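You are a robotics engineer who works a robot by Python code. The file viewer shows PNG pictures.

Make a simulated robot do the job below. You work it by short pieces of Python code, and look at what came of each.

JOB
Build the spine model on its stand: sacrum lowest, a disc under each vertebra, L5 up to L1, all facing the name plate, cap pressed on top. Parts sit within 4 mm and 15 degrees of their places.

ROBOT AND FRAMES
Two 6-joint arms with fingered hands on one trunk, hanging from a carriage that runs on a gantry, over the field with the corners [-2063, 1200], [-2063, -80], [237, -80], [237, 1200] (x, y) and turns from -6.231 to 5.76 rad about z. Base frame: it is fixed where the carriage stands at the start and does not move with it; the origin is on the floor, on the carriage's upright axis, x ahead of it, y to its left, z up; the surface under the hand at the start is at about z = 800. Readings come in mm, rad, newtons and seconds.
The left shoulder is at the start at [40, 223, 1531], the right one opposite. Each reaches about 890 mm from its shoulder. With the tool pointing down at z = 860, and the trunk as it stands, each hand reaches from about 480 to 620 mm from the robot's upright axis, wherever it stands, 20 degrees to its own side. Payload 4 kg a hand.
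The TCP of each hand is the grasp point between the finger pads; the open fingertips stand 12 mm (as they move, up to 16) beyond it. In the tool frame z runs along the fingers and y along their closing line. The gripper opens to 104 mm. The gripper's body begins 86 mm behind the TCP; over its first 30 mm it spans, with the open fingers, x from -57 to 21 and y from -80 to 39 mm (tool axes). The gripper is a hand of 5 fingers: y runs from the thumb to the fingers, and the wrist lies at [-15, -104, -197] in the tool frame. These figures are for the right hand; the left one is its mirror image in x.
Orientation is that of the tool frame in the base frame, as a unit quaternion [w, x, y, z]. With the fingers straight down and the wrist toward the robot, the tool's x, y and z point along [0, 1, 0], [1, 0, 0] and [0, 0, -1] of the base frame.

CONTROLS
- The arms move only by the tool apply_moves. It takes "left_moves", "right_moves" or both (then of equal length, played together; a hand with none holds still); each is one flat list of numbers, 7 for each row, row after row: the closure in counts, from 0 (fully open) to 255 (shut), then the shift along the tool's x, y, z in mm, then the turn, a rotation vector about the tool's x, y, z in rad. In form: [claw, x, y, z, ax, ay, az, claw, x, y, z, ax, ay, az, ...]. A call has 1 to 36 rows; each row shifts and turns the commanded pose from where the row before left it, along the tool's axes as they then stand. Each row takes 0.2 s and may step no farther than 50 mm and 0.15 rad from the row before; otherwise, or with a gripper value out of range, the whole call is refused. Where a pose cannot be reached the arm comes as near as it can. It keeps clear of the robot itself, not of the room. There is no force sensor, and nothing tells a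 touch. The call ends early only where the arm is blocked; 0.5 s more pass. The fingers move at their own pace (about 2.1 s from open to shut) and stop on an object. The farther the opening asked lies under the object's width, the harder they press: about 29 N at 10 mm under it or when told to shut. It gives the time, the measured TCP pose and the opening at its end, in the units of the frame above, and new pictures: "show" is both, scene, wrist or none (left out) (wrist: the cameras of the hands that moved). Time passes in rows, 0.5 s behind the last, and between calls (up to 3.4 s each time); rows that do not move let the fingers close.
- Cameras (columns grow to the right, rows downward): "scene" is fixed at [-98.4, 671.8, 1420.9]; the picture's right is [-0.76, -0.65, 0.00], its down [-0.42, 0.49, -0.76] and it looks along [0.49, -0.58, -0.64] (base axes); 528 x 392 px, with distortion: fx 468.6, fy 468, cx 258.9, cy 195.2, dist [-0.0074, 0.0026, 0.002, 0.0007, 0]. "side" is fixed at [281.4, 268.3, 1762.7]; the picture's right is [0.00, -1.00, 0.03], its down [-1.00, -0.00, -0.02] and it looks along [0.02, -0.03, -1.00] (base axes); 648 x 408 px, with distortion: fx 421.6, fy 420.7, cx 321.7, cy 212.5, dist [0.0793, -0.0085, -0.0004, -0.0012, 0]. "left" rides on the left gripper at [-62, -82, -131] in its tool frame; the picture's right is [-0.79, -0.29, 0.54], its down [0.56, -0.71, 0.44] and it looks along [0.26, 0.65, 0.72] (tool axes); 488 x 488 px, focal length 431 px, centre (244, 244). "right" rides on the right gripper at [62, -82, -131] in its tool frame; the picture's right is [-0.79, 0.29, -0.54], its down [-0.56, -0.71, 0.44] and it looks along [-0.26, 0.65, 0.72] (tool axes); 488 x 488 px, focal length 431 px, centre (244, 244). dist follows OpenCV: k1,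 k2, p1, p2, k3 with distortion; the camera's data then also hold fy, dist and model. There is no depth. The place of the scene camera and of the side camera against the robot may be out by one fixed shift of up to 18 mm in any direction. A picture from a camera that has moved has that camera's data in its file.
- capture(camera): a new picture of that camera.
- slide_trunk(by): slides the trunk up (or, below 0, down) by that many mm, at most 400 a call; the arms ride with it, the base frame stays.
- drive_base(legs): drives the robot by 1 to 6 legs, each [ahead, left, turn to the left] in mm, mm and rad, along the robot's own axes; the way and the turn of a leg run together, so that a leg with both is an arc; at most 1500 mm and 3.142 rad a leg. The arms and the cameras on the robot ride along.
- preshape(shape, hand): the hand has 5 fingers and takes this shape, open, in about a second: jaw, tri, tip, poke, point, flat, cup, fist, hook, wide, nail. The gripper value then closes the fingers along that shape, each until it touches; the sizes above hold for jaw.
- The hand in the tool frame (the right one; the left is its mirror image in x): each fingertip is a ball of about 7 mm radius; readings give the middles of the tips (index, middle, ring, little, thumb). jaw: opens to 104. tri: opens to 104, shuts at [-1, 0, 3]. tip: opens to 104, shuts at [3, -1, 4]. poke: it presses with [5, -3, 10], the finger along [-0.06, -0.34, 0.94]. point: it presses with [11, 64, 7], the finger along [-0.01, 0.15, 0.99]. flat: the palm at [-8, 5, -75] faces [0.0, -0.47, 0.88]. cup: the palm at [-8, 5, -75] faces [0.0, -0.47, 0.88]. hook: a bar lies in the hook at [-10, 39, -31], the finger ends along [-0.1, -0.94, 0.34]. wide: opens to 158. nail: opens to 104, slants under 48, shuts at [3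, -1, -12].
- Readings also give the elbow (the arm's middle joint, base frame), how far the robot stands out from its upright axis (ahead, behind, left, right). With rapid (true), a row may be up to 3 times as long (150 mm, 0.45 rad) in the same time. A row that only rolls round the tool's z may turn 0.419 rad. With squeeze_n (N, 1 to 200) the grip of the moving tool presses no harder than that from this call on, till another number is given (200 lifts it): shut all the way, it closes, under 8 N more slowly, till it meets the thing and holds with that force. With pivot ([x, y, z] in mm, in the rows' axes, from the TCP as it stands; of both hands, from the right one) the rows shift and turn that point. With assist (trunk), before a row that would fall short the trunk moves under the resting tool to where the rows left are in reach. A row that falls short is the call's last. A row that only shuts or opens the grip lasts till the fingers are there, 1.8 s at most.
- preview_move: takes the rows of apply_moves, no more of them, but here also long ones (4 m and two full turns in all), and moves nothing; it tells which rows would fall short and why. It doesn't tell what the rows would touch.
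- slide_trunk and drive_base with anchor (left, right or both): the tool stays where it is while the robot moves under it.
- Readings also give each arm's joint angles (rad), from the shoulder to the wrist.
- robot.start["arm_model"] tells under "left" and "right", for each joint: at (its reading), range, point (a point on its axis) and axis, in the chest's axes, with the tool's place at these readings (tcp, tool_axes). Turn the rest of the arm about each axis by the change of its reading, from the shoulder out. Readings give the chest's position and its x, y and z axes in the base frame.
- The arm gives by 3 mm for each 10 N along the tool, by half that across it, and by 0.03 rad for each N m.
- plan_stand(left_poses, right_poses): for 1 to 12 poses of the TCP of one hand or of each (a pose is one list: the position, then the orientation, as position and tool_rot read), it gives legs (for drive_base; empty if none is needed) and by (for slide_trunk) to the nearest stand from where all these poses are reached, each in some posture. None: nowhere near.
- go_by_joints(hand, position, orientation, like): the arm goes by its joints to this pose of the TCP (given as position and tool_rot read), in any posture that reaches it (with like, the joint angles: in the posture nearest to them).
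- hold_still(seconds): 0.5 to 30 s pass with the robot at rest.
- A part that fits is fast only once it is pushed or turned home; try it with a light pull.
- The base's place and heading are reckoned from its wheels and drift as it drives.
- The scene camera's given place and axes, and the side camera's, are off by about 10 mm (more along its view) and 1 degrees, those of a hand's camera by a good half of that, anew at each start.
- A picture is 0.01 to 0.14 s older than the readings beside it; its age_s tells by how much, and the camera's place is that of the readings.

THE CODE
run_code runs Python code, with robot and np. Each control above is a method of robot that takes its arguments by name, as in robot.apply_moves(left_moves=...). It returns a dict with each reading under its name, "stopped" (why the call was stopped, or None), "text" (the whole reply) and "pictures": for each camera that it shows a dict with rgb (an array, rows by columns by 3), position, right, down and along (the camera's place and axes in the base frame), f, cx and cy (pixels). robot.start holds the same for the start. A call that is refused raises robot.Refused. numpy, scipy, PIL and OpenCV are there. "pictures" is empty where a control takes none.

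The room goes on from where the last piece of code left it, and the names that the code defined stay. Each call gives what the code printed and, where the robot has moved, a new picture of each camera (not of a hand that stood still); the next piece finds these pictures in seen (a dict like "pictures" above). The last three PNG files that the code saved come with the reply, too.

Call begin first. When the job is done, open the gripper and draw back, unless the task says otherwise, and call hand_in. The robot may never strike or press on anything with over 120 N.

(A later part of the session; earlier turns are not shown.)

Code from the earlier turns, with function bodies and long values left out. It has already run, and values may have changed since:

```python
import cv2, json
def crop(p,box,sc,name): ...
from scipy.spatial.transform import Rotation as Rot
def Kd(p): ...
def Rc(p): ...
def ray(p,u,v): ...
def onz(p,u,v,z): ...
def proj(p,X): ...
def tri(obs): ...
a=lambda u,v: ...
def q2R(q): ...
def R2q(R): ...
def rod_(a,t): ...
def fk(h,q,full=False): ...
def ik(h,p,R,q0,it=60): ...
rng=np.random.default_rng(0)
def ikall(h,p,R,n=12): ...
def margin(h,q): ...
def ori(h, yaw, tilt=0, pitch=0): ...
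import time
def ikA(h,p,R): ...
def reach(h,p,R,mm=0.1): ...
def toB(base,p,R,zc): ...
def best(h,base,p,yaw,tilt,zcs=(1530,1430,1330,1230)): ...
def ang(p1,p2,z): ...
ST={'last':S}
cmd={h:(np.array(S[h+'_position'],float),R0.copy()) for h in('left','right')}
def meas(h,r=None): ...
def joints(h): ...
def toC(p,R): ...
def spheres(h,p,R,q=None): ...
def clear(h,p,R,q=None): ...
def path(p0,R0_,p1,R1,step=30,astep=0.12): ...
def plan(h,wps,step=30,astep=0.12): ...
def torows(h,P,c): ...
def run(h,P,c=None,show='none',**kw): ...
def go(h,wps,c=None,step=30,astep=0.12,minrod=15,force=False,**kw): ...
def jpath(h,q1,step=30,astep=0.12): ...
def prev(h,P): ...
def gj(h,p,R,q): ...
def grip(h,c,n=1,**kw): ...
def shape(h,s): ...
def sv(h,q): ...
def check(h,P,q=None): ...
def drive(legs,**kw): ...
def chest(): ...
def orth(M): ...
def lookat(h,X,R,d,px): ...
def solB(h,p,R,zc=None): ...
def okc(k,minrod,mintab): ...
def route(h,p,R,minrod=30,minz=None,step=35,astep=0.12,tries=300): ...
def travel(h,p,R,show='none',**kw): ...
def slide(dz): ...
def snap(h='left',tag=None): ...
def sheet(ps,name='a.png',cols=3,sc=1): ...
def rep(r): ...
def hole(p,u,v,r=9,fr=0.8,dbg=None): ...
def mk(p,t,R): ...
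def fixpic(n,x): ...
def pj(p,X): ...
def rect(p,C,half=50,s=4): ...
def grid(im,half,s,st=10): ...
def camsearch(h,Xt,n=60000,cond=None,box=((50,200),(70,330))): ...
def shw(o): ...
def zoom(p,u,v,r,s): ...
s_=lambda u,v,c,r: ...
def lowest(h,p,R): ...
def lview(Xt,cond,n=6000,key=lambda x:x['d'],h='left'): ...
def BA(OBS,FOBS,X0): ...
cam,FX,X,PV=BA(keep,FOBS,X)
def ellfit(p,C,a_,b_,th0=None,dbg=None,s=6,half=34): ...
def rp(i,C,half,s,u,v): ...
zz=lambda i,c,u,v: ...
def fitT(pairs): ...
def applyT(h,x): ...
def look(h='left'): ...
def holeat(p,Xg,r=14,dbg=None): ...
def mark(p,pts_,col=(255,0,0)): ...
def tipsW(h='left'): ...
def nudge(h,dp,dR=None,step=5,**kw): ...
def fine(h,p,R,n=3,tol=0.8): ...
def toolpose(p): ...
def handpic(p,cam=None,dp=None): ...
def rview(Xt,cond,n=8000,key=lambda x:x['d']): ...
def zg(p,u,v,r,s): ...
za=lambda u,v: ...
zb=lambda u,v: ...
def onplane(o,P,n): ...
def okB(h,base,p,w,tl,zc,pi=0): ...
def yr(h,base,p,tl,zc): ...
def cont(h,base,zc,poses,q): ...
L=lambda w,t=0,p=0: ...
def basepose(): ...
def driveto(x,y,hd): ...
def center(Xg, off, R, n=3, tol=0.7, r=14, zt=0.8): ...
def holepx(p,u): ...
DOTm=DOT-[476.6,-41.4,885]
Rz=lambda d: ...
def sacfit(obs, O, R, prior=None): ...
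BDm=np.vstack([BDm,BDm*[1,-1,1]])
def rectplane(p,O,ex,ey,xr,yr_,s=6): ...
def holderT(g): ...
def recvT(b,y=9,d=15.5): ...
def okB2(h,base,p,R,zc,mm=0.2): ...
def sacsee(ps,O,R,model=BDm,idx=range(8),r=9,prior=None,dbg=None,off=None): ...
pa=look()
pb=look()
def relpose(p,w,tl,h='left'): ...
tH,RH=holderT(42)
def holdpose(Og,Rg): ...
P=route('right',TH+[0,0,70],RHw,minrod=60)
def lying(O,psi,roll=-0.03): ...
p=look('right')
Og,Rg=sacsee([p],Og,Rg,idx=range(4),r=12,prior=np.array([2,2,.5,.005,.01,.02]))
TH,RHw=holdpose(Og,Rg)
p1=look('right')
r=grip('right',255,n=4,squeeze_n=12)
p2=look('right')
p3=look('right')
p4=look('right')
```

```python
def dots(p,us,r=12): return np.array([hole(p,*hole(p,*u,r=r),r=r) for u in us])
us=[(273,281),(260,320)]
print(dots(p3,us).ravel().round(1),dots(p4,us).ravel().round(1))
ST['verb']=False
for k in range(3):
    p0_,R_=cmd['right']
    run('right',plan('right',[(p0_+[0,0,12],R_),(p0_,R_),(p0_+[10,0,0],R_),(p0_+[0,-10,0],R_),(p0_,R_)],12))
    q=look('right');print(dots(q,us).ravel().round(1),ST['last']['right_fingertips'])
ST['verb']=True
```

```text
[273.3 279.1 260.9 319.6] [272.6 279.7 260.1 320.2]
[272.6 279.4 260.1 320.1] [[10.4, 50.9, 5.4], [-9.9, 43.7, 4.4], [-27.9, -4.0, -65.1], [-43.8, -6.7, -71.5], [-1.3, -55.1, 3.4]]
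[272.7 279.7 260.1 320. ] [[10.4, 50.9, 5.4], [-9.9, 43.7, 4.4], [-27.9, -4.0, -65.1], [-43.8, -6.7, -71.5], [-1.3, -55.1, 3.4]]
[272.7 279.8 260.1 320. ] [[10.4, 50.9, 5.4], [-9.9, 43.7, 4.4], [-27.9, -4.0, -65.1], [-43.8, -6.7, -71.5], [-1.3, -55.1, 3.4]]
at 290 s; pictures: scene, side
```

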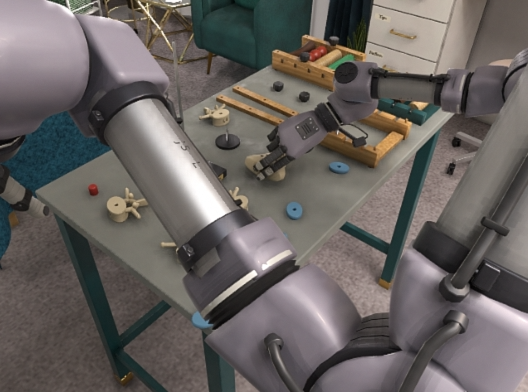

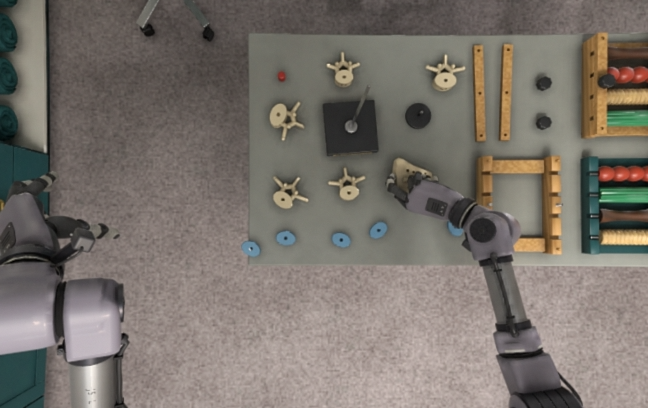

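```python
t1,Rt1=toolpose(p1);SinR=(Rt1.T@(Og-t1)+[0,-3,0],Rt1.T@Rg)   # sacrum in the right tool frame
tH=-SinR[1].T@SinR[0];RH=SinR[1].T
base=(-108,-60,5);zc=1450;res=[];qR=joints('right');tV,RV=recvT(65)
t0=time.time()
while time.time()-t0<60:
    Rs_=Rot.random(random_state=rng).as_matrix()
    if (Rs_@RV@[0,.6,.8])[1]>-0.5 or (Rs_@RH@[0,.6,.8])[1]<0.5 or (Rs_@RV@[0,.6,.8])[2]>0.1 or (Rs_@RH@[0,.6,.8])[2]>0.1 or Rs_[2,2]<0.2:continue
    for k in range(6):
        O=np.array([rng.uniform(330,400),rng.uniform(-30,40),rng.uniform(930,1010)])
        a_=okB2('left',base,O+Rs_@tV,Rs_@RV,zc)
        if not a_:continue
        b_=okB2('right',base,O+Rs_@tH,Rs_@RH,zc)
        if not b_:continue
        cl=np.minimum(clear('left',O+Rs_@tV,Rs_@RV),clear('right',O+Rs_@tH,Rs_@RH))
        if cl[0]<60 or cl[1]<70:continue
        res.append((min(margin('left',a_[0]),margin('right',b_[0]),abs(sv('left',a_[0]))*2,abs(sv('right',b_[0]))*2),O,Rs_,a_[0],b_[0],cl))
res.sort(key=lambda r:-r[0]);print(len(res),qR)
for r in res[:14]:print(round(r[0],2),r[1].round(),'top',r[2][:,2].round(2),'back',r[2][:,0].round(2),r[3].round(2),r[4].round(2),r[5].round())
```

```text
11 [-0.098  0.     1.504  0.927 -0.822 -2.093]
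0.26 [335.  33. 993.] top [-0.81  0.37  0.46] back [ 0.19 -0.58  0.8 ] [ 0.49  0.09  0.9   1.66 -1.74 -1.49] [ 0.48 -0.07  0.87  1.51 -1.75 -2.74] [ 75. 105.]
0.25 [338.  -6. 984.] top [-0.83  0.41  0.37] back [ 0.1  -0.54  0.83] [ 0.55  0.02  0.75  1.63 -1.74 -1.67] [ 0.41 -0.    1.01  1.51 -1.76 -2.75] [ 61. 107.]
0.25 [334.  11. 985.] top [-0.73  0.39  0.56] back [ 0.27 -0.6   0.76] [ 0.56  0.04  0.75  1.59 -1.74 -1.45] [ 0.5  -0.02  0.76  1.59 -1.76 -2.71] [66. 90.]
0.25 [ 335.    2. 1007.] top [0.62 0.75 0.22] back [ 0.68 -0.38 -0.62] [ 0.03  0.02  1.27  1.8  -1.21  0.69] [ 0.5  -0.    0.72  1.61 -1.72 -0.53] [170.  81.]
0.24 [ 331.   -2. 1003.] top [-0.83  0.41  0.37] back [ 0.05 -0.61  0.79] [ 0.45  0.02  1.05  1.57 -1.75 -1.51] [ 0.35  0.    1.12  1.59 -1.74 -2.76] [ 62. 112.]
0.22 [ 337.   40. 1003.] top [-0.79  0.33  0.52] back [ 0.25 -0.6   0.76] [ 0.44  0.11  1.04  1.65 -1.7  -1.35] [ 0.56 -0.07  0.72  1.54 -1.78 -2.77] [ 79. 106.]
0.22 [ 340.   23. 1010.] top [-0.84  0.42  0.33] back [ 0.03 -0.58  0.82] [ 0.49  0.07  0.97  1.65 -1.78 -1.57] [ 0.37 -0.05  1.15  1.5  -1.71 -2.73] [ 64. 127.]
0.22 [332.  -5. 985.] top [-0.83  0.39  0.4 ] back [ 0.16 -0.53  0.83] [ 0.48  0.03  0.85  1.66 -1.71 -1.59] [ 0.43 -0.01  0.98  1.5  -1.79 -2.72] [ 74. 108.]
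0.21 [337.   1. 995.] top [-0.78  0.38  0.49] back [ 0.24 -0.54  0.8 ] [ 0.49  0.04  0.87  1.66 -1.7  -1.46] [ 0.47 -0.01  0.91  1.54 -1.79 -2.65] [ 70. 112.]
0.21 [ 345.   15. 1001.] top [-0.79  0.35  0.51] back [ 0.23 -0.61  0.76] [ 0.48  0.05  0.97  1.6  -1.7  -1.39] [ 0.56 -0.03  0.72  1.57 -1.79 -2.78] [ 64. 104.]
0.21 [341.  19. 988.] top [-0.85  0.35  0.4 ] back [ 0.19 -0.51  0.84] [ 0.48  0.08  0.86  1.72 -1.69 -1.58] [ 0.55 -0.06  0.8   1.43 -1.8  -2.78] [ 80. 113.]
at 290 s; pictures: none, as the robot has not moved
```

```python
from scipy.optimize import minimize
def hoeval(O,Rs_,zc,base,qa,qb):
    qa,ea=ik('left',*toB(base,O+Rs_@tV,Rs_@RV,zc),qa);qb,eb=ik('right',*toB(base,O+Rs_@tH,Rs_@RH,zc),qb)
    cl=np.minimum(clear('left',O+Rs_@tV,Rs_@RV),clear('right',O+Rs_@tH,Rs_@RH))
    m=min(margin('left',qa),margin('right',qb),abs(sv('left',qa))*2,abs(sv('right',qb))*2)
    return m-5*(ea+eb)-max(0,80-cl[0])/100-max(0,70-cl[1])/100+0.1*Rs_[2,2]-max(0,O[2]-960)/1000-max(0,O[0]-400)/200-max(0,340-O[0])/200-max(0,abs(O[1])-30)/200,qa,qb,cl
OUT=[]
for r in (res[2],res[3]):
    def f(x): return -hoeval(r[1]+x[:3]*100,Rot.from_rotvec(x[3:6]).as_matrix()@r[2],zc+x[6]*100,(-108+x[8]*100,-60,5+x[7]*20),r[3],r[4])[0]
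    s=minimize(f,np.zeros(9),method='Nelder-Mead',options=dict(initial_simplex=np.vstack([np.zeros(9),np.eye(9)*0.25]),maxfev=900));x=s.x
    O=r[1]+x[:3]*100;Rs_=Rot.from_rotvec(x[3:6]).as_matrix()@r[2];b_=(-108+x[8]*100,-60,5+x[7]*20);e=hoeval(O,Rs_,zc+x[6]*100,b_,r[3],r[4])
    print(round(e[0],2),O.round(),'top',Rs_[:,2].round(2),'back',Rs_[:,0].round(2),round(zc+x[6]*100),np.round(b_),e[1].round(2),e[2].round(2),e[3].round());OUT.append((O,Rs_,zc+x[6]*100,b_,e[1],e[2]))
```

```text
0.32 [340.  -3. 951.] top [-0.85  0.33  0.4 ] back [ 0.18 -0.54  0.82] 1428 [-73. -60.  16.] [ 0.51 -0.12  0.77  1.49 -1.73 -1.65] [ 0.23  0.16  1.2   1.7  -1.73 -2.71] [80. 70.]
0.44 [ 352.   30. 1016.] top [0.56 0.48 0.67] back [ 0.82 -0.45 -0.36] 1473 [-41. -60.  11.] [ 0.24  0.03  1.02  1.63 -1.57  0.18] [ 0.2   0.03  0.98  1.9  -1.58 -1.11] [101.  86.]
at 290 s; pictures: none, as the robot has not moved
```

```python
Oh,Rh,zch,bh,qLh,qRh=OUT[1]
p0_,R_=cmd['right']
go('right',[(p0_+[-10,10,80],R_)],step=10)
slide(zch-chest()[0][2])
driveto(*bh)
q=look('right');print(dots(q,us).ravel().round(1))
P=jpath('right',ik('right',*toC(Oh+Rh@tH,Rh@RH),qRh)[0],step=12,astep=0.06)
print(len(P),check('right',P),prev('right',P),min(x[0][2] for x in P),min(lowest('right',*x) for x in P))
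```

```text
right at [362.1  46.9 907.6] err [ 0.8 -1.  -1. ] [-0. -2. -0.] open 90.0 t 292.7
trunk [-107.8, 108.8, 1469.0] [ 2.1  1.3 -0.9] None
[-45.3, -64.8, 0.181] [-40.2, -61.0, 1468.1] None
[-40.2 -61.   10.2]
[272.7 280.4 260.3 321.4]
34 {'err': 0.0, 'margin': 0.34, 'rod': 215, 'fing': 186, 'tab': 81, 'dq': 0.04, 'sv': 0.225, 'q': array([ 0.19,  0.02,  1.01,  1.89, -1.57, -1.08])} every row is in reach 892.3967518181684 849.8796965381138
at 296 s; pictures: scene, right, left, side
```

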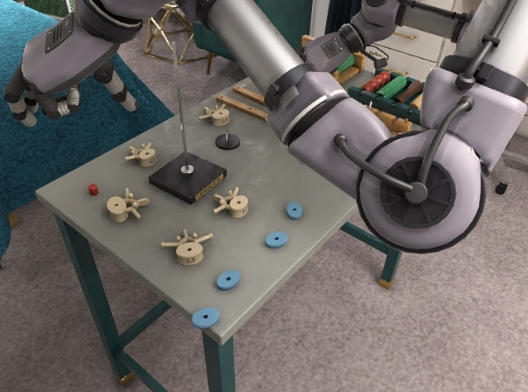

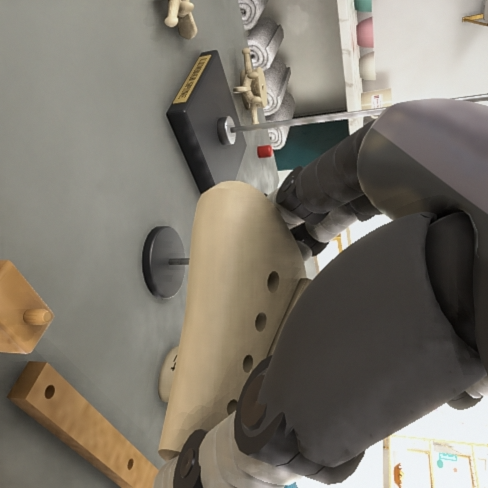

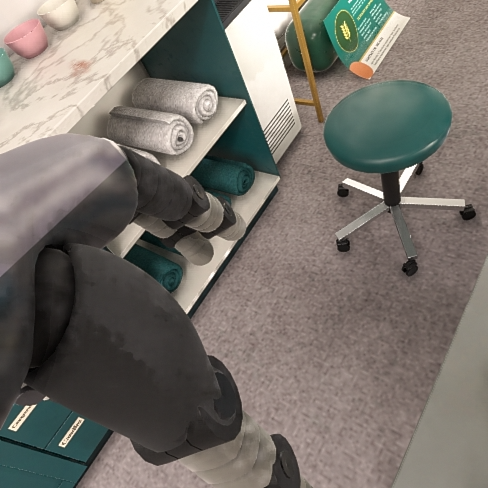

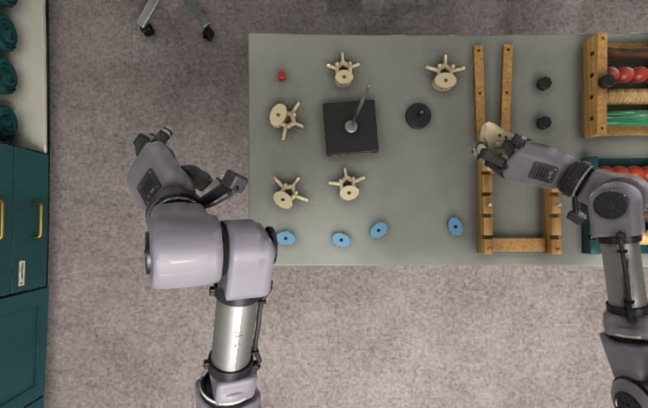

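```python
p0_,R_=cmd['right']
P=plan('right',[(p0_+[-10,0,45],R_),(Oh+Rh@tH,Rh@RH)],10,0.055);print(len(P),check('right',P),prev('right',P),min(lowest('right',*x) for x in P))
k=check('right',P);assert okc(k,60,50)
run('right',P);pr=look('right');print(dots(pr,us).ravel().round(1))
TV=Oh+Rh@tV;RVw=Rh@RV
pre=TV-RVw[:,2]*90
P=route('left',pre,RVw,minrod=50);print(len(P),check('left',P),prev('left',P),[x[0].round() for x in P[::4]])
```

```text
40 {'err': 0.0, 'margin': 0.31, 'rod': 215, 'fing': 186, 'tab': 81, 'dq': 0.05, 'sv': 0.225, 'q': array([ 0.19,  0.02,  1.01,  1.89, -1.57, -1.08])} every row is in reach 908.7654980366116
right at [333.8  10.3 990.2] err [ 0.7  1.6 -0.2] [ 2.  0. -6.] open 91.3 t 304.8
[270.9 281.5 258.3 321.2]
Traceback (most recent call last):
  File "code75", line 8, in <module>
    P=route('left',pre,RVw,minrod=50);print(len(P),check('left',P),prev('left',P),[x[0].round() for x in P[::4]])
  File "code17", line 36, in route
    raise RuntimeError('no route')
RuntimeError: no route
at 305 s; pictures: scene, right, side
```

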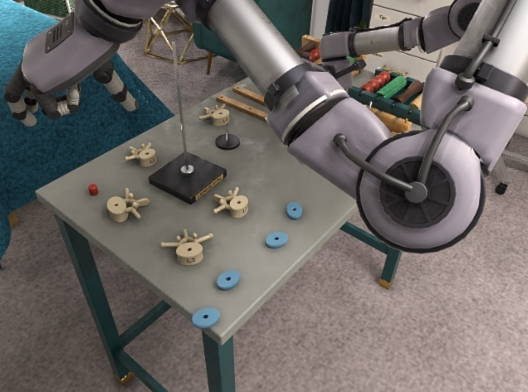

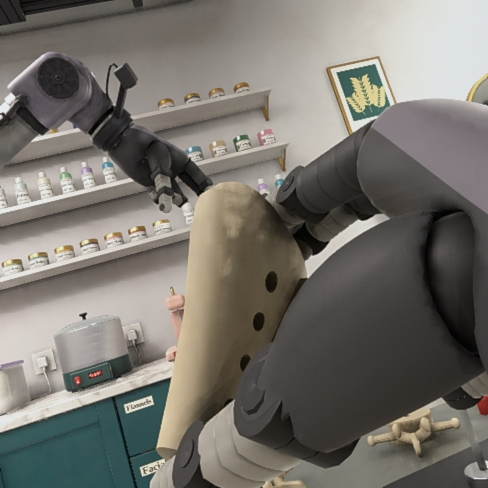

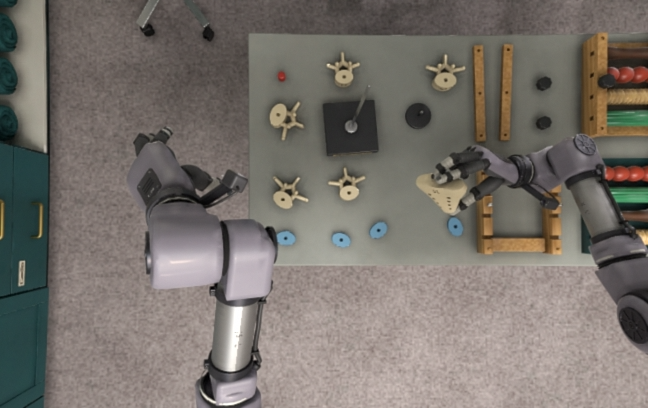

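```python
print(TV.round(),pre.round(),joints('left'))
for d in (0,40,70,90,120):
    pp=TV-RVw[:,2]*d;q,e=ik('left',*toC(pp,RVw),qLh);print(d,q.round(2),round(e,3),round(sv('left',q),2),np.round(clear('left',pp,RVw,q)))
q,e=ik('left',*toC(pre,RVw),qLh)
P=jpath('left',q,step=25,astep=0.1);print(len(P),check('left',P),prev('left',P),[x[0].round() for x in P[::3]])
```

```text
[348.  32. 998.] [380. 111. 971.] [ 0.035  0.63   2.115  0.286 -1.485  1.052]
0 [ 0.22  0.04  1.06  1.64 -1.57  0.2 ] 0.0 0.24 [101. 104.]
40 [ 0.36  0.09  0.81  1.67 -1.61  0.09] 0.0 0.15 [72. 91.]
70 [ 0.47  0.13  0.6   1.68 -1.66 -0.01] 0.014 0.08 [56. 87.]
90 [ 0.77  0.13  0.03  1.61 -1.72 -0.31] 0.072 -0.13 [49. 81.]
120 [ 0.76  0.16  0.03  1.62 -1.77 -0.28] 0.163 -0.13 [47. 72.]
23 {'err': 0.0001, 'margin': 0.3, 'rod': 55, 'fing': 66, 'tab': 88, 'dq': 0.1, 'sv': 0.01, 'q': array([ 0.44,  0.15,  0.72,  1.71, -1.69,  0.04])} every row is in reach [array([ 365.,  443., 1125.]), array([ 366.,  440., 1053.]), array([363., 411., 992.]), array([360., 362., 952.]), array([360., 301., 934.]), array([362., 236., 938.]), array([365., 172., 960.]), array([369., 109., 998.])]
at 305 s; pictures: scene, side
```

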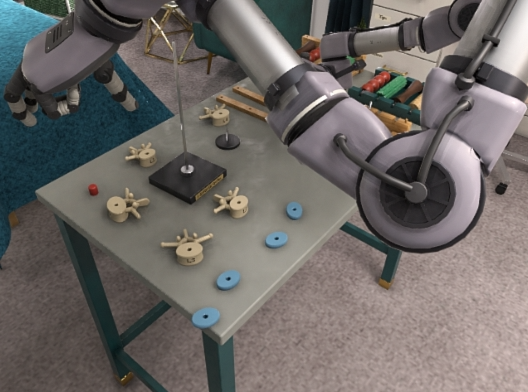

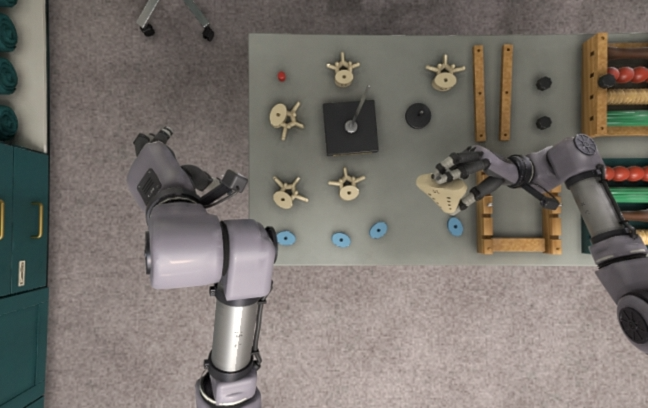

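```python
for dO in ((0,0,0),(-10,0,30),(-15,0,50),(-20,-15,50)):
    O=Oh+dO;q,e=ik('right',*toC(O+Rh@tH,Rh@RH),joints('right'));print(dO,'R',q.round(2),round(e,3))
    ap=Rh@np.array([0,np.sin(np.radians(55)),np.cos(np.radians(55))])
    for d in (0,50,100):
        pp=O+Rh@tV+ap*d;q,e=ik('left',*toC(pp,RVw),qLh);print('   ',d,q.round(2),round(e,3),round(sv('left',q),2),np.round(clear('left',pp,RVw,q)))
```

```text
(0, 0, 0) R [ 0.19  0.02  1.01  1.89 -1.57 -1.08] 0.0
    0 [ 0.22  0.04  1.06  1.64 -1.57  0.2 ] 0.0 0.24 [101. 104.]
    50 [ 0.39  0.11  0.77  1.68 -1.63  0.09] 0.0 0.14 [62. 96.]
    100 [ 0.81  0.14  0.03  1.61 -1.74 -0.3 ] 0.068 -0.13 [40. 94.]
(-10, 0, 30) R [ 0.09  0.02  1.26  1.89 -1.53 -0.95] 0.0
    0 [ 0.13  0.05  1.29  1.65 -1.56  0.34] 0.0 0.31 [109. 134.]
    50 [ 0.25  0.12  1.09  1.71 -1.6   0.27] 0.0 0.25 [ 72. 126.]
    100 [ 0.43  0.18  0.77  1.73 -1.67  0.14] 0.0 0.14 [ 50. 119.]
(-15, 0, 50) R [ 0.04  0.02  1.38  1.88 -1.5  -0.88] 0.0
    0 [ 0.08  0.06  1.41  1.65 -1.55  0.42] 0.0 0.35 [114. 154.]
    50 [ 0.2   0.14  1.24  1.73 -1.59  0.35] 0.0 0.3 [ 77. 146.]
    100 [ 0.34  0.19  0.99  1.76 -1.65  0.26] 0.0 0.22 [ 55. 139.]
(-20, -15, 50) R [ 0.01  0.05  1.41  1.92 -1.5  -0.87] 0.0
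    0 [ 0.06  0.02  1.44  1.62 -1.54  0.42] 0.0 0.35 [124. 154.]
    50 [ 0.17  0.11  1.28  1.7  -1.57  0.37] 0.0 0.31 [ 86. 146.]
    100 [ 0.3   0.17  1.06  1.75 -1.63  0.28] 0.0 0.24 [ 57. 139.]
at 305 s; pictures: none, as the robot has not moved
```

```python
Oh=Oh+[-15,-8,40]
go('right',[(Oh+Rh@tH,Rh@RH)],step=10)
ap=Rh@np.array([0,np.sin(np.radians(58)),np.cos(np.radians(58))]);TV=Oh+Rh@tV;pre=TV+ap*100
q,e=ik('left',*toC(pre,RVw),qLh)
P=jpath('left',q,step=25,astep=0.1);k=check('left',P);print(len(P),k,prev('left',P),[x[0].round() for x in P[::3]])
assert okc(k,35,50)
run('left',P);pl=look();pr=look('right')
sheet([mark(pl,[Oh+Rh@m for m in DOTm]),mark(pr,[Oh+Rh@m for m in BDm])],sc=2)
```

```text
right at [ 317.4    1.8 1030.7] err [-0.7  1.1  0.3] [ 3.  2. -6.] open 91.3 t 306.3
21 {'err': 0.0, 'margin': 0.35, 'rod': 55, 'fing': 68, 'tab': 124, 'dq': 0.07, 'sv': 0.191, 'q': array([ 0.36,  0.17,  0.91,  1.74, -1.65,  0.2 ])} every row is in reach [array([ 364.,  434., 1124.]), array([ 363.,  402., 1061.]), array([ 359.,  353., 1012.]), array([357., 295., 984.]), array([357., 239., 976.]), array([361., 184., 984.]), array([ 368.,  135., 1005.])]
left at [ 375.4  112.3 1021.8] err [ 1.8 -0.7  2.5] [ 2. -3. -1.] open 98.3 t 311.1
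at 311 s; pictures: scene, right, left, side, a.png
```

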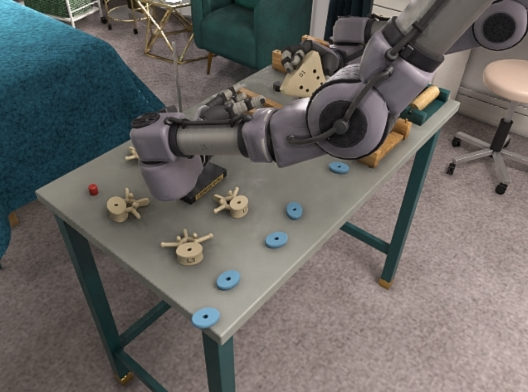

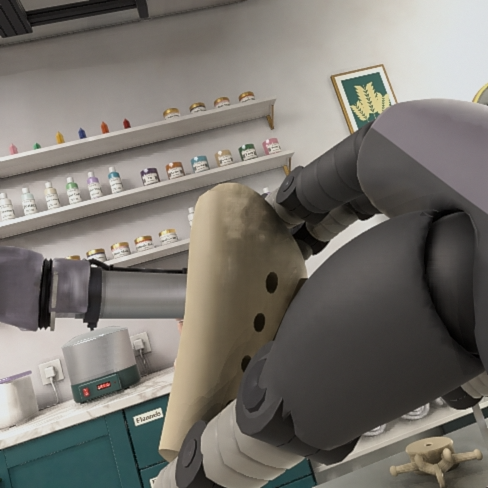

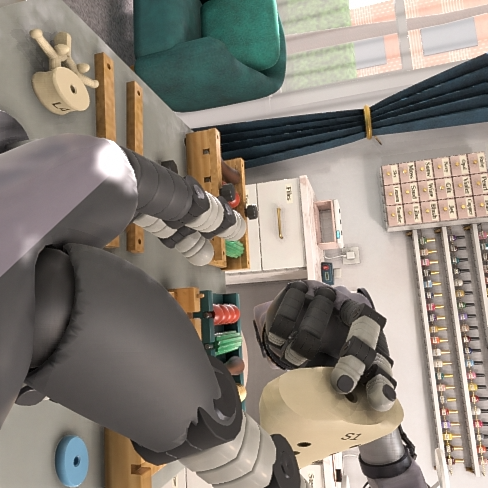

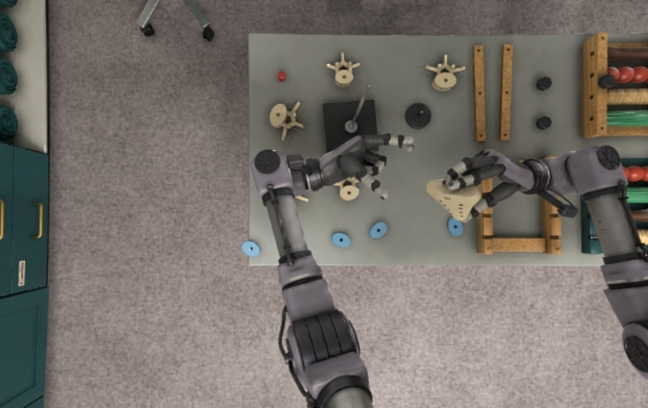

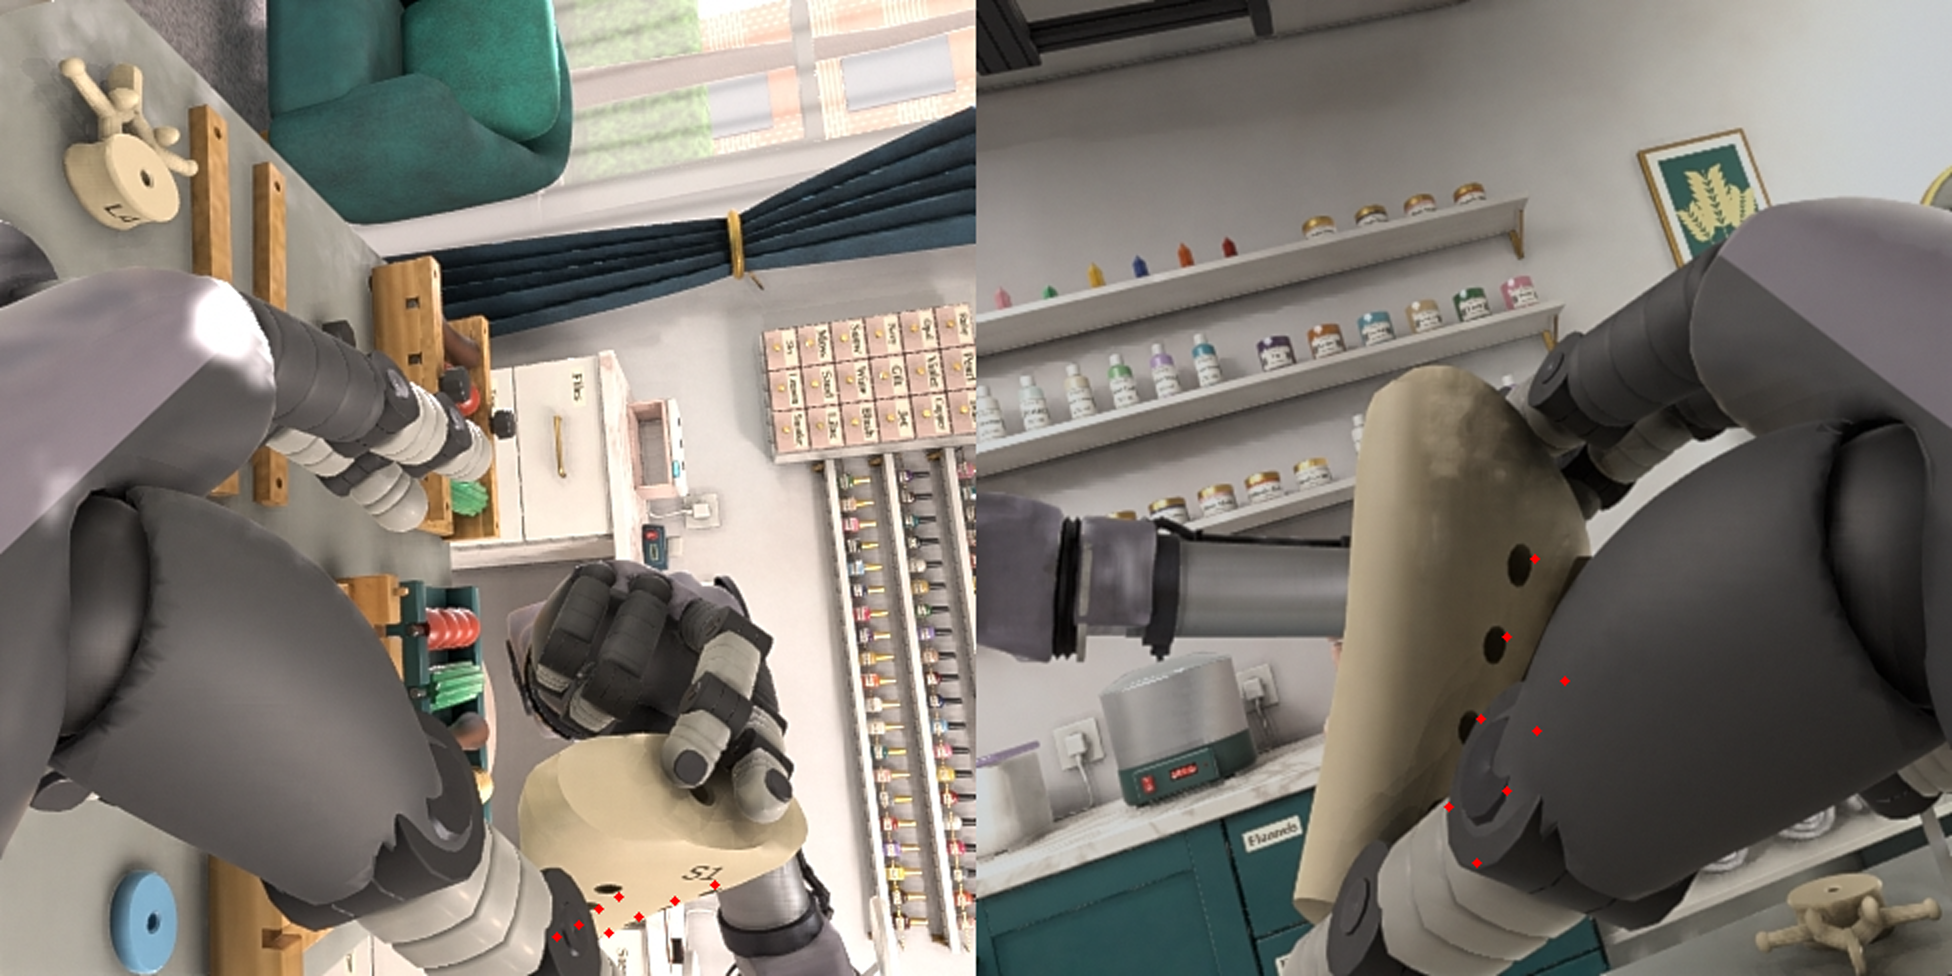

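```python
p0_,R_=cmd['left']
P=plan('left',[(p0_+R_@[0,-70,-15],R_)],15);print(check('left',P),prev('left',P));run('left',P)
pl2=look();pr=look('right')
def fixed(n):
    q=dict(FX[n]);q['rgb']=robot.capture(camera=n)['pictures'][n]['rgb'];return q
ps,pt=fixed('scene'),fixed('side')
def zm(p,pts_,C,r,s,col=(255,0,0)):
    c=np.round(pj(p,C));im=zoom(p,c[0],c[1],r,s).copy()
    for q in pts_:
        u=(pj(p,q)-c+r)*s;cv2.circle(im,(int(round(u[0])),int(round(u[1]))),2,col,-1)
    print('zoom centre',c,'r',r,'s',s);return im
D3=[Oh+Rh@m for m in DOTm];C=Oh+Rh@[0,0,-40]
sheet([zm(pl2,D3,C,80,4),zm(ps,D3,C,32,10),zm(pt,D3,C,32,10)])
```

```text
{'err': 0.0, 'margin': 0.35, 'rod': 67, 'fing': 81, 'tab': 128, 'dq': 0.07, 'sv': 0.216, 'q': array([ 0.18,  0.31,  1.19,  1.89, -1.66,  0.31])} every row is in reach
left at [ 322.   156.4 1039.7] err [ 0.3 -1.3 -0.4] [ 2. -4.  1.] open 98.3 t 312.6
zoom centre [287. 336.] r 80 s 4
zoom centre [311.  82.] r 32 s 10
zoom centre [457. 201.] r 32 s 10
at 313 s; pictures: scene, left, side, a.png
```

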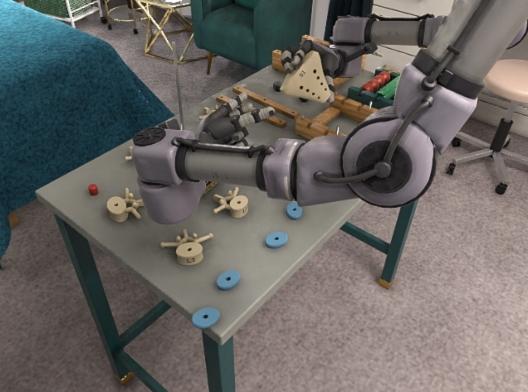

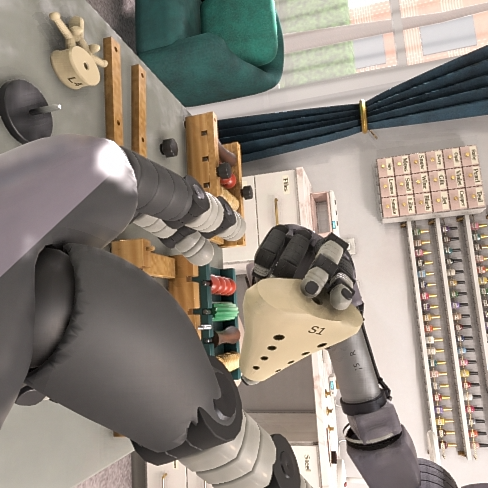

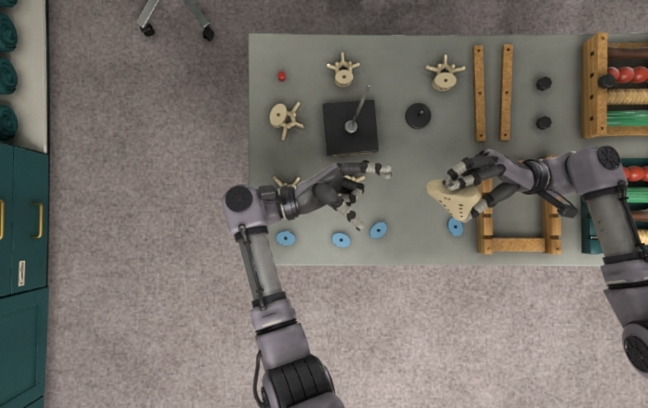

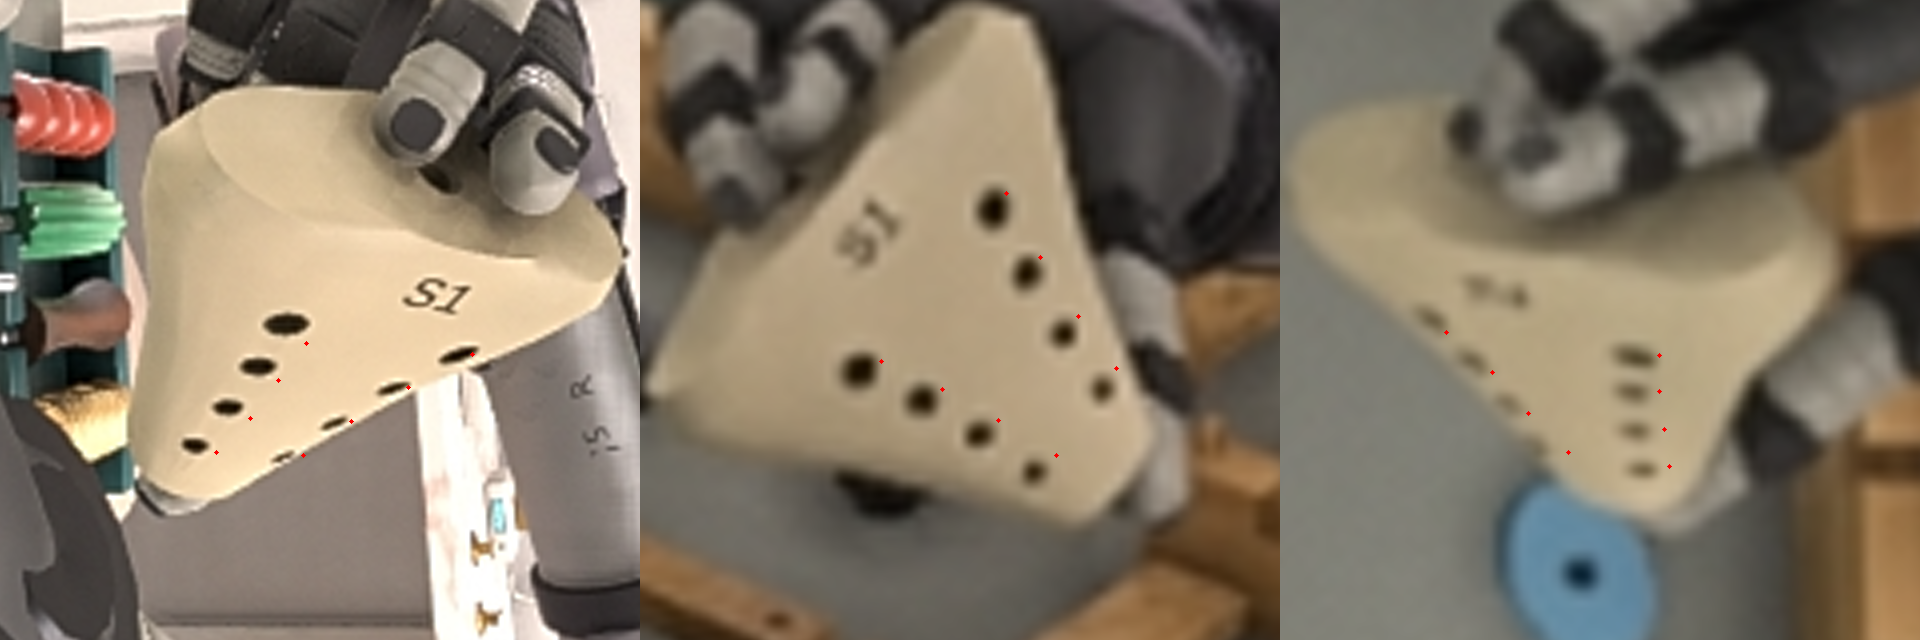

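```python
DOTm=np.array([[-15.4,19.1,-26.2],[-13.5,15.1,-40.3],[-12.3,12.1,-54.2],[-10.8,9.8,-68.3]]);DOTm=np.vstack([DOTm,DOTm*[1,-1,1]]);S1m=np.array([-18,0.3,-10])
uz=lambda c,r,s,u,v:np.array([c[0]-r+u/s,c[1]-r+v/s])
ul=[(286,323),(258,366),(228,407),(194,444),(458,355),(392,388),(333,423),(284,457)]
obs=[(pl2,m,uz((287,336),80,4,*u)) for m,u in zip(DOTm,ul)]+[(pl,DOTm[0],np.array([608,889])/2-.25)]
ur=dots(pr,us);obs+=[(pr,BDm[j],ur[j]) for j in range(2)]
O2,R2=sacfit(obs,Oh,Rh);print((O2-Oh).round(1),Rh.T@(O2-Oh),np.degrees(Rot.from_matrix(Rh.T@R2).as_rotvec()).round(1))
for p_,m,u in obs:print((pj(p_,O2+R2@m)-u).round(1),end=' ')
print([(pj(ps,O2+R2@m)-uz((311,82),32,10,u[0]-640,u[1])).round(1) for m,u in zip(DOTm,[(860,370),(922,399),(979,433),(1034,470),(993,209),(1026,273),(1062,332),(1102,388)])])
print('right tips in S',((tipsW('right')-O2)@R2).round(1))
tV,RV=recvT(65,9,15.5);TV=O2+R2@tV;RVw=R2@RV;ap=R2@np.array([0,np.sin(np.radians(65)),np.cos(np.radians(65))])
P=plan('left',[(TV+ap*75,RVw),(TV,RVw)],12,0.05);print(check('left',P),prev('left',P))
for t in ([-8,28,4],[10,28,4],[0,-28,3]):print((tV+RV@t).round(1))
```

```text
fit res 1.92 sd [0.449 1.297 0.287 0.007 0.01  0.011]
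[ 2.   4.9 -0.3] [-0.41433509  4.12692387  3.26796531] [ 3.   1.9 -5.6]
[ 0.5 -0.1] [-0.1  0.1] [-0.5  0.5] [-0.4  1. ] [0.7 0.8] [0.2 0.9] [0.1 1.1] [-1.4  1.1] [-0.2 -0.3] [ 1.9 -0.1] [ 1.1 -0.9] [array([-1.9,  0.5]), array([-1.9,  0.8]), array([-1.7,  0.9]), array([-1.8,  1. ]), array([-1.3,  0.5]), array([-1.4,  0.8]), array([-1.4,  1. ]), array([-1.6,  1.2])]
right tips in S [[ -6.6  -9.1   9.6]
 [  6.2   6.1   2.3]
 [ 73.2 -24.2 -43.7]
 [ 87.8 -15.4 -46.8]
 [  2.9  -7.4 -95.8]]
{'err': 0.0001, 'margin': 0.26, 'rod': 50, 'fing': 95, 'tab': 119, 'dq': 0.11, 'sv': 0.134, 'q': array([ 0.19,  0.04,  1.24,  1.63, -1.66,  0.31])} every row is in reach
[30.   4.7 -7.6]
[ 30.   12.4 -23.9]
[-26.    9.  -14.4]
at 313 s; pictures: scene, side
```

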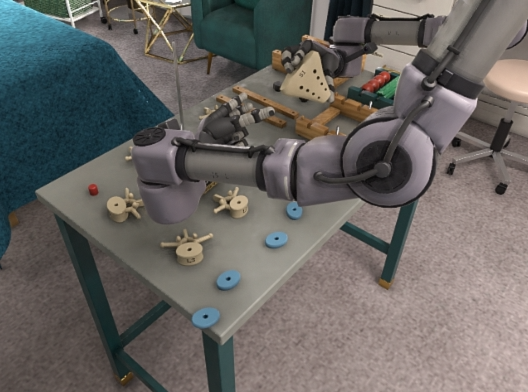

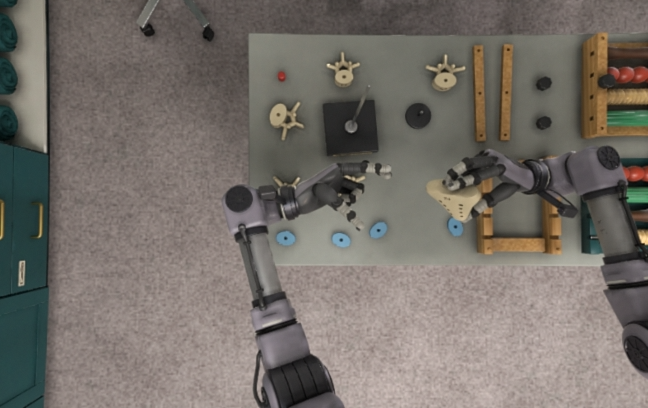

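```python
go('left',[(TV+ap*70+RVw@[20,-45,0],RVw)],step=12,astep=0.05);pl3=look()
go('left',[(TV+ap*70+RVw@[-30,-35,0],RVw)],step=12,astep=0.05);pl4=look()
D3=[O2+R2@m for m in [*DOTm,S1m,np.zeros(3)]];C=O2+R2@[0,0,-35]
sheet([zm(q,D3,C,100,4) for q in (pl3,pl4)])
```

```text
left at [ 325.8  108.2 1015. ] err [ 1.4 -1.9  0.9] [-2.  1.  2.] open 98.3 t 314.1
left at [ 354.3  108.5 1057.7] err [ 0.8 -0.2  1.8] [-2. -1.  4.] open 98.3 t 315.6
zoom centre [312. 321.] r 100 s 4
zoom centre [250. 374.] r 100 s 4
at 316 s; pictures: scene, left, side, a.png
```

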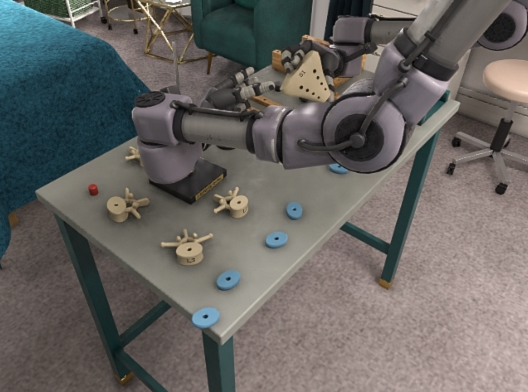

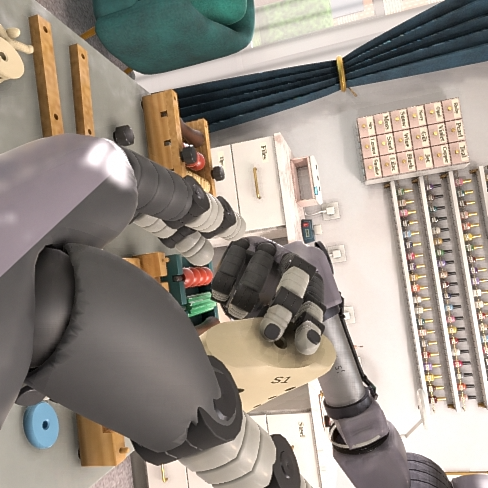

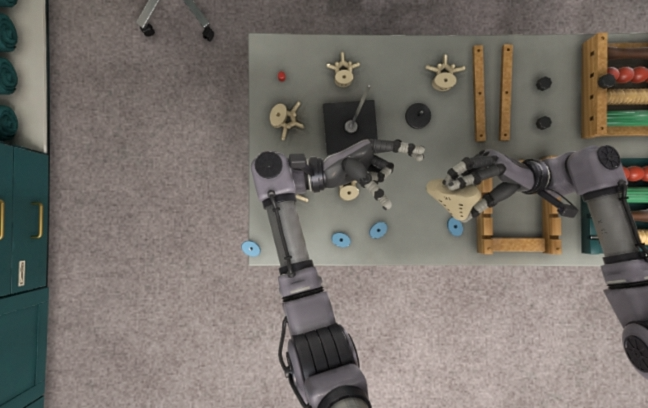

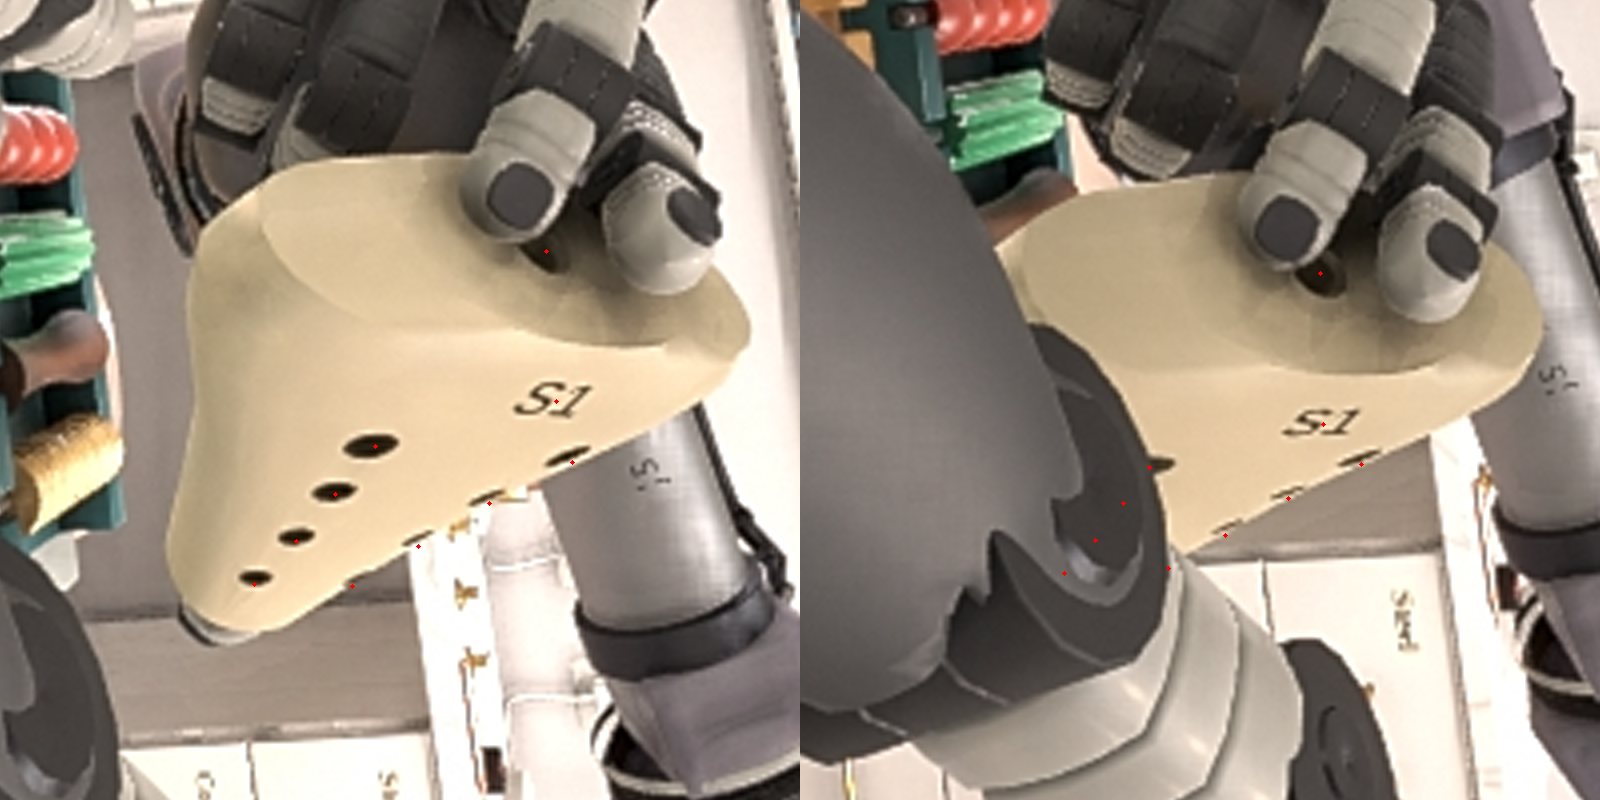

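```python
obs=[(pl2,m,uz((287,336),80,4,*u)) for m,u in zip(DOTm,ul)]+[(pl,DOTm[0],np.array([608,889])/2-.25),(pl2,S1m,uz((287,336),80,4,437,297))]
obs+=[(pl3,m,uz((312,321),100,4,*u)) for m,u in zip([*DOTm[:7],S1m,np.array([0,0,-.5])],[(371,446),(333,491),(296,537),(255,578),(567,456),(486,497),(417,539),(552,399),(545,250)])]
obs+=[(pl4,m,uz((250,374),100,4,u[0]-800,u[1])) for m,u in zip([DOTm[4],DOTm[5],S1m,np.array([0,0,-.5])],[(1360,458),(1288,492),(1322,422),(1320,273)])]
O3,R3=sacfit(obs,O2,R2);print(R2.T@(O3-O2),np.degrees(Rot.from_matrix(R2.T@R3).as_rotvec()).round(1))
print('right tips in S',((tipsW('right')-O3)@R3).round(1))
TV=O3+R3@tV;RVw=R3@RV;ap=R3@np.array([0,np.sin(np.radians(65)),np.cos(np.radians(65))])
grip('left',45)
go('left',[(TV+ap*70,RVw),(TV+ap*25,RVw)],step=10,astep=0.05);pl5=look();print(((tipsW()-O3)@R3).round(1))
ps,pt=fixed('scene'),fixed('side');D3=[O3+R3@m for m in [*DOTm,S1m,np.zeros(3)]];C=O3
sheet([zm(pl5,D3,C,128,2.5),zm(ps,[],C,50,6.4),zm(pt,[],C,50,6.4)])
```

```text
fit res 1.2000000000000002 sd [0.154 0.765 0.159 0.005 0.003 0.004]
[ 0.87068292 -0.65931176 -0.85048384] [-0.5 -0.8  0.8]
right tips in S [[ -7.6  -8.3  10.3]
 [  5.2   6.8   3. ]
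 [ 71.3 -23.8 -44.2]
 [ 86.  -15.1 -47.4]
 [  0.1  -5.7 -95.1]]
left at [ 354.3  108.4 1057.5] err [ 0.8 -0.3  1.6] [-3.  1.  5.] open 86.3 t 317.3
left at [ 347.4   47.  1030.2] err [ 0.4 -1.6 -0. ] [-5. -2. -1.] open 86.3 t 319.8
[[ 53.8  25.7   4.8]
 [ 52.7  34.1 -13.5]
 [ -3.4  95.1  -3.1]
 [ -6.  107.1 -14.8]
 [-47.9  31.4  -4.2]]
zoom centre [315. 348.] r 128 s 2.5
zoom centre [294.  69.] r 50 s 6.4
zoom centre [449. 186.] r 50 s 6.4
at 320 s; pictures: scene, left, side, a.png
```

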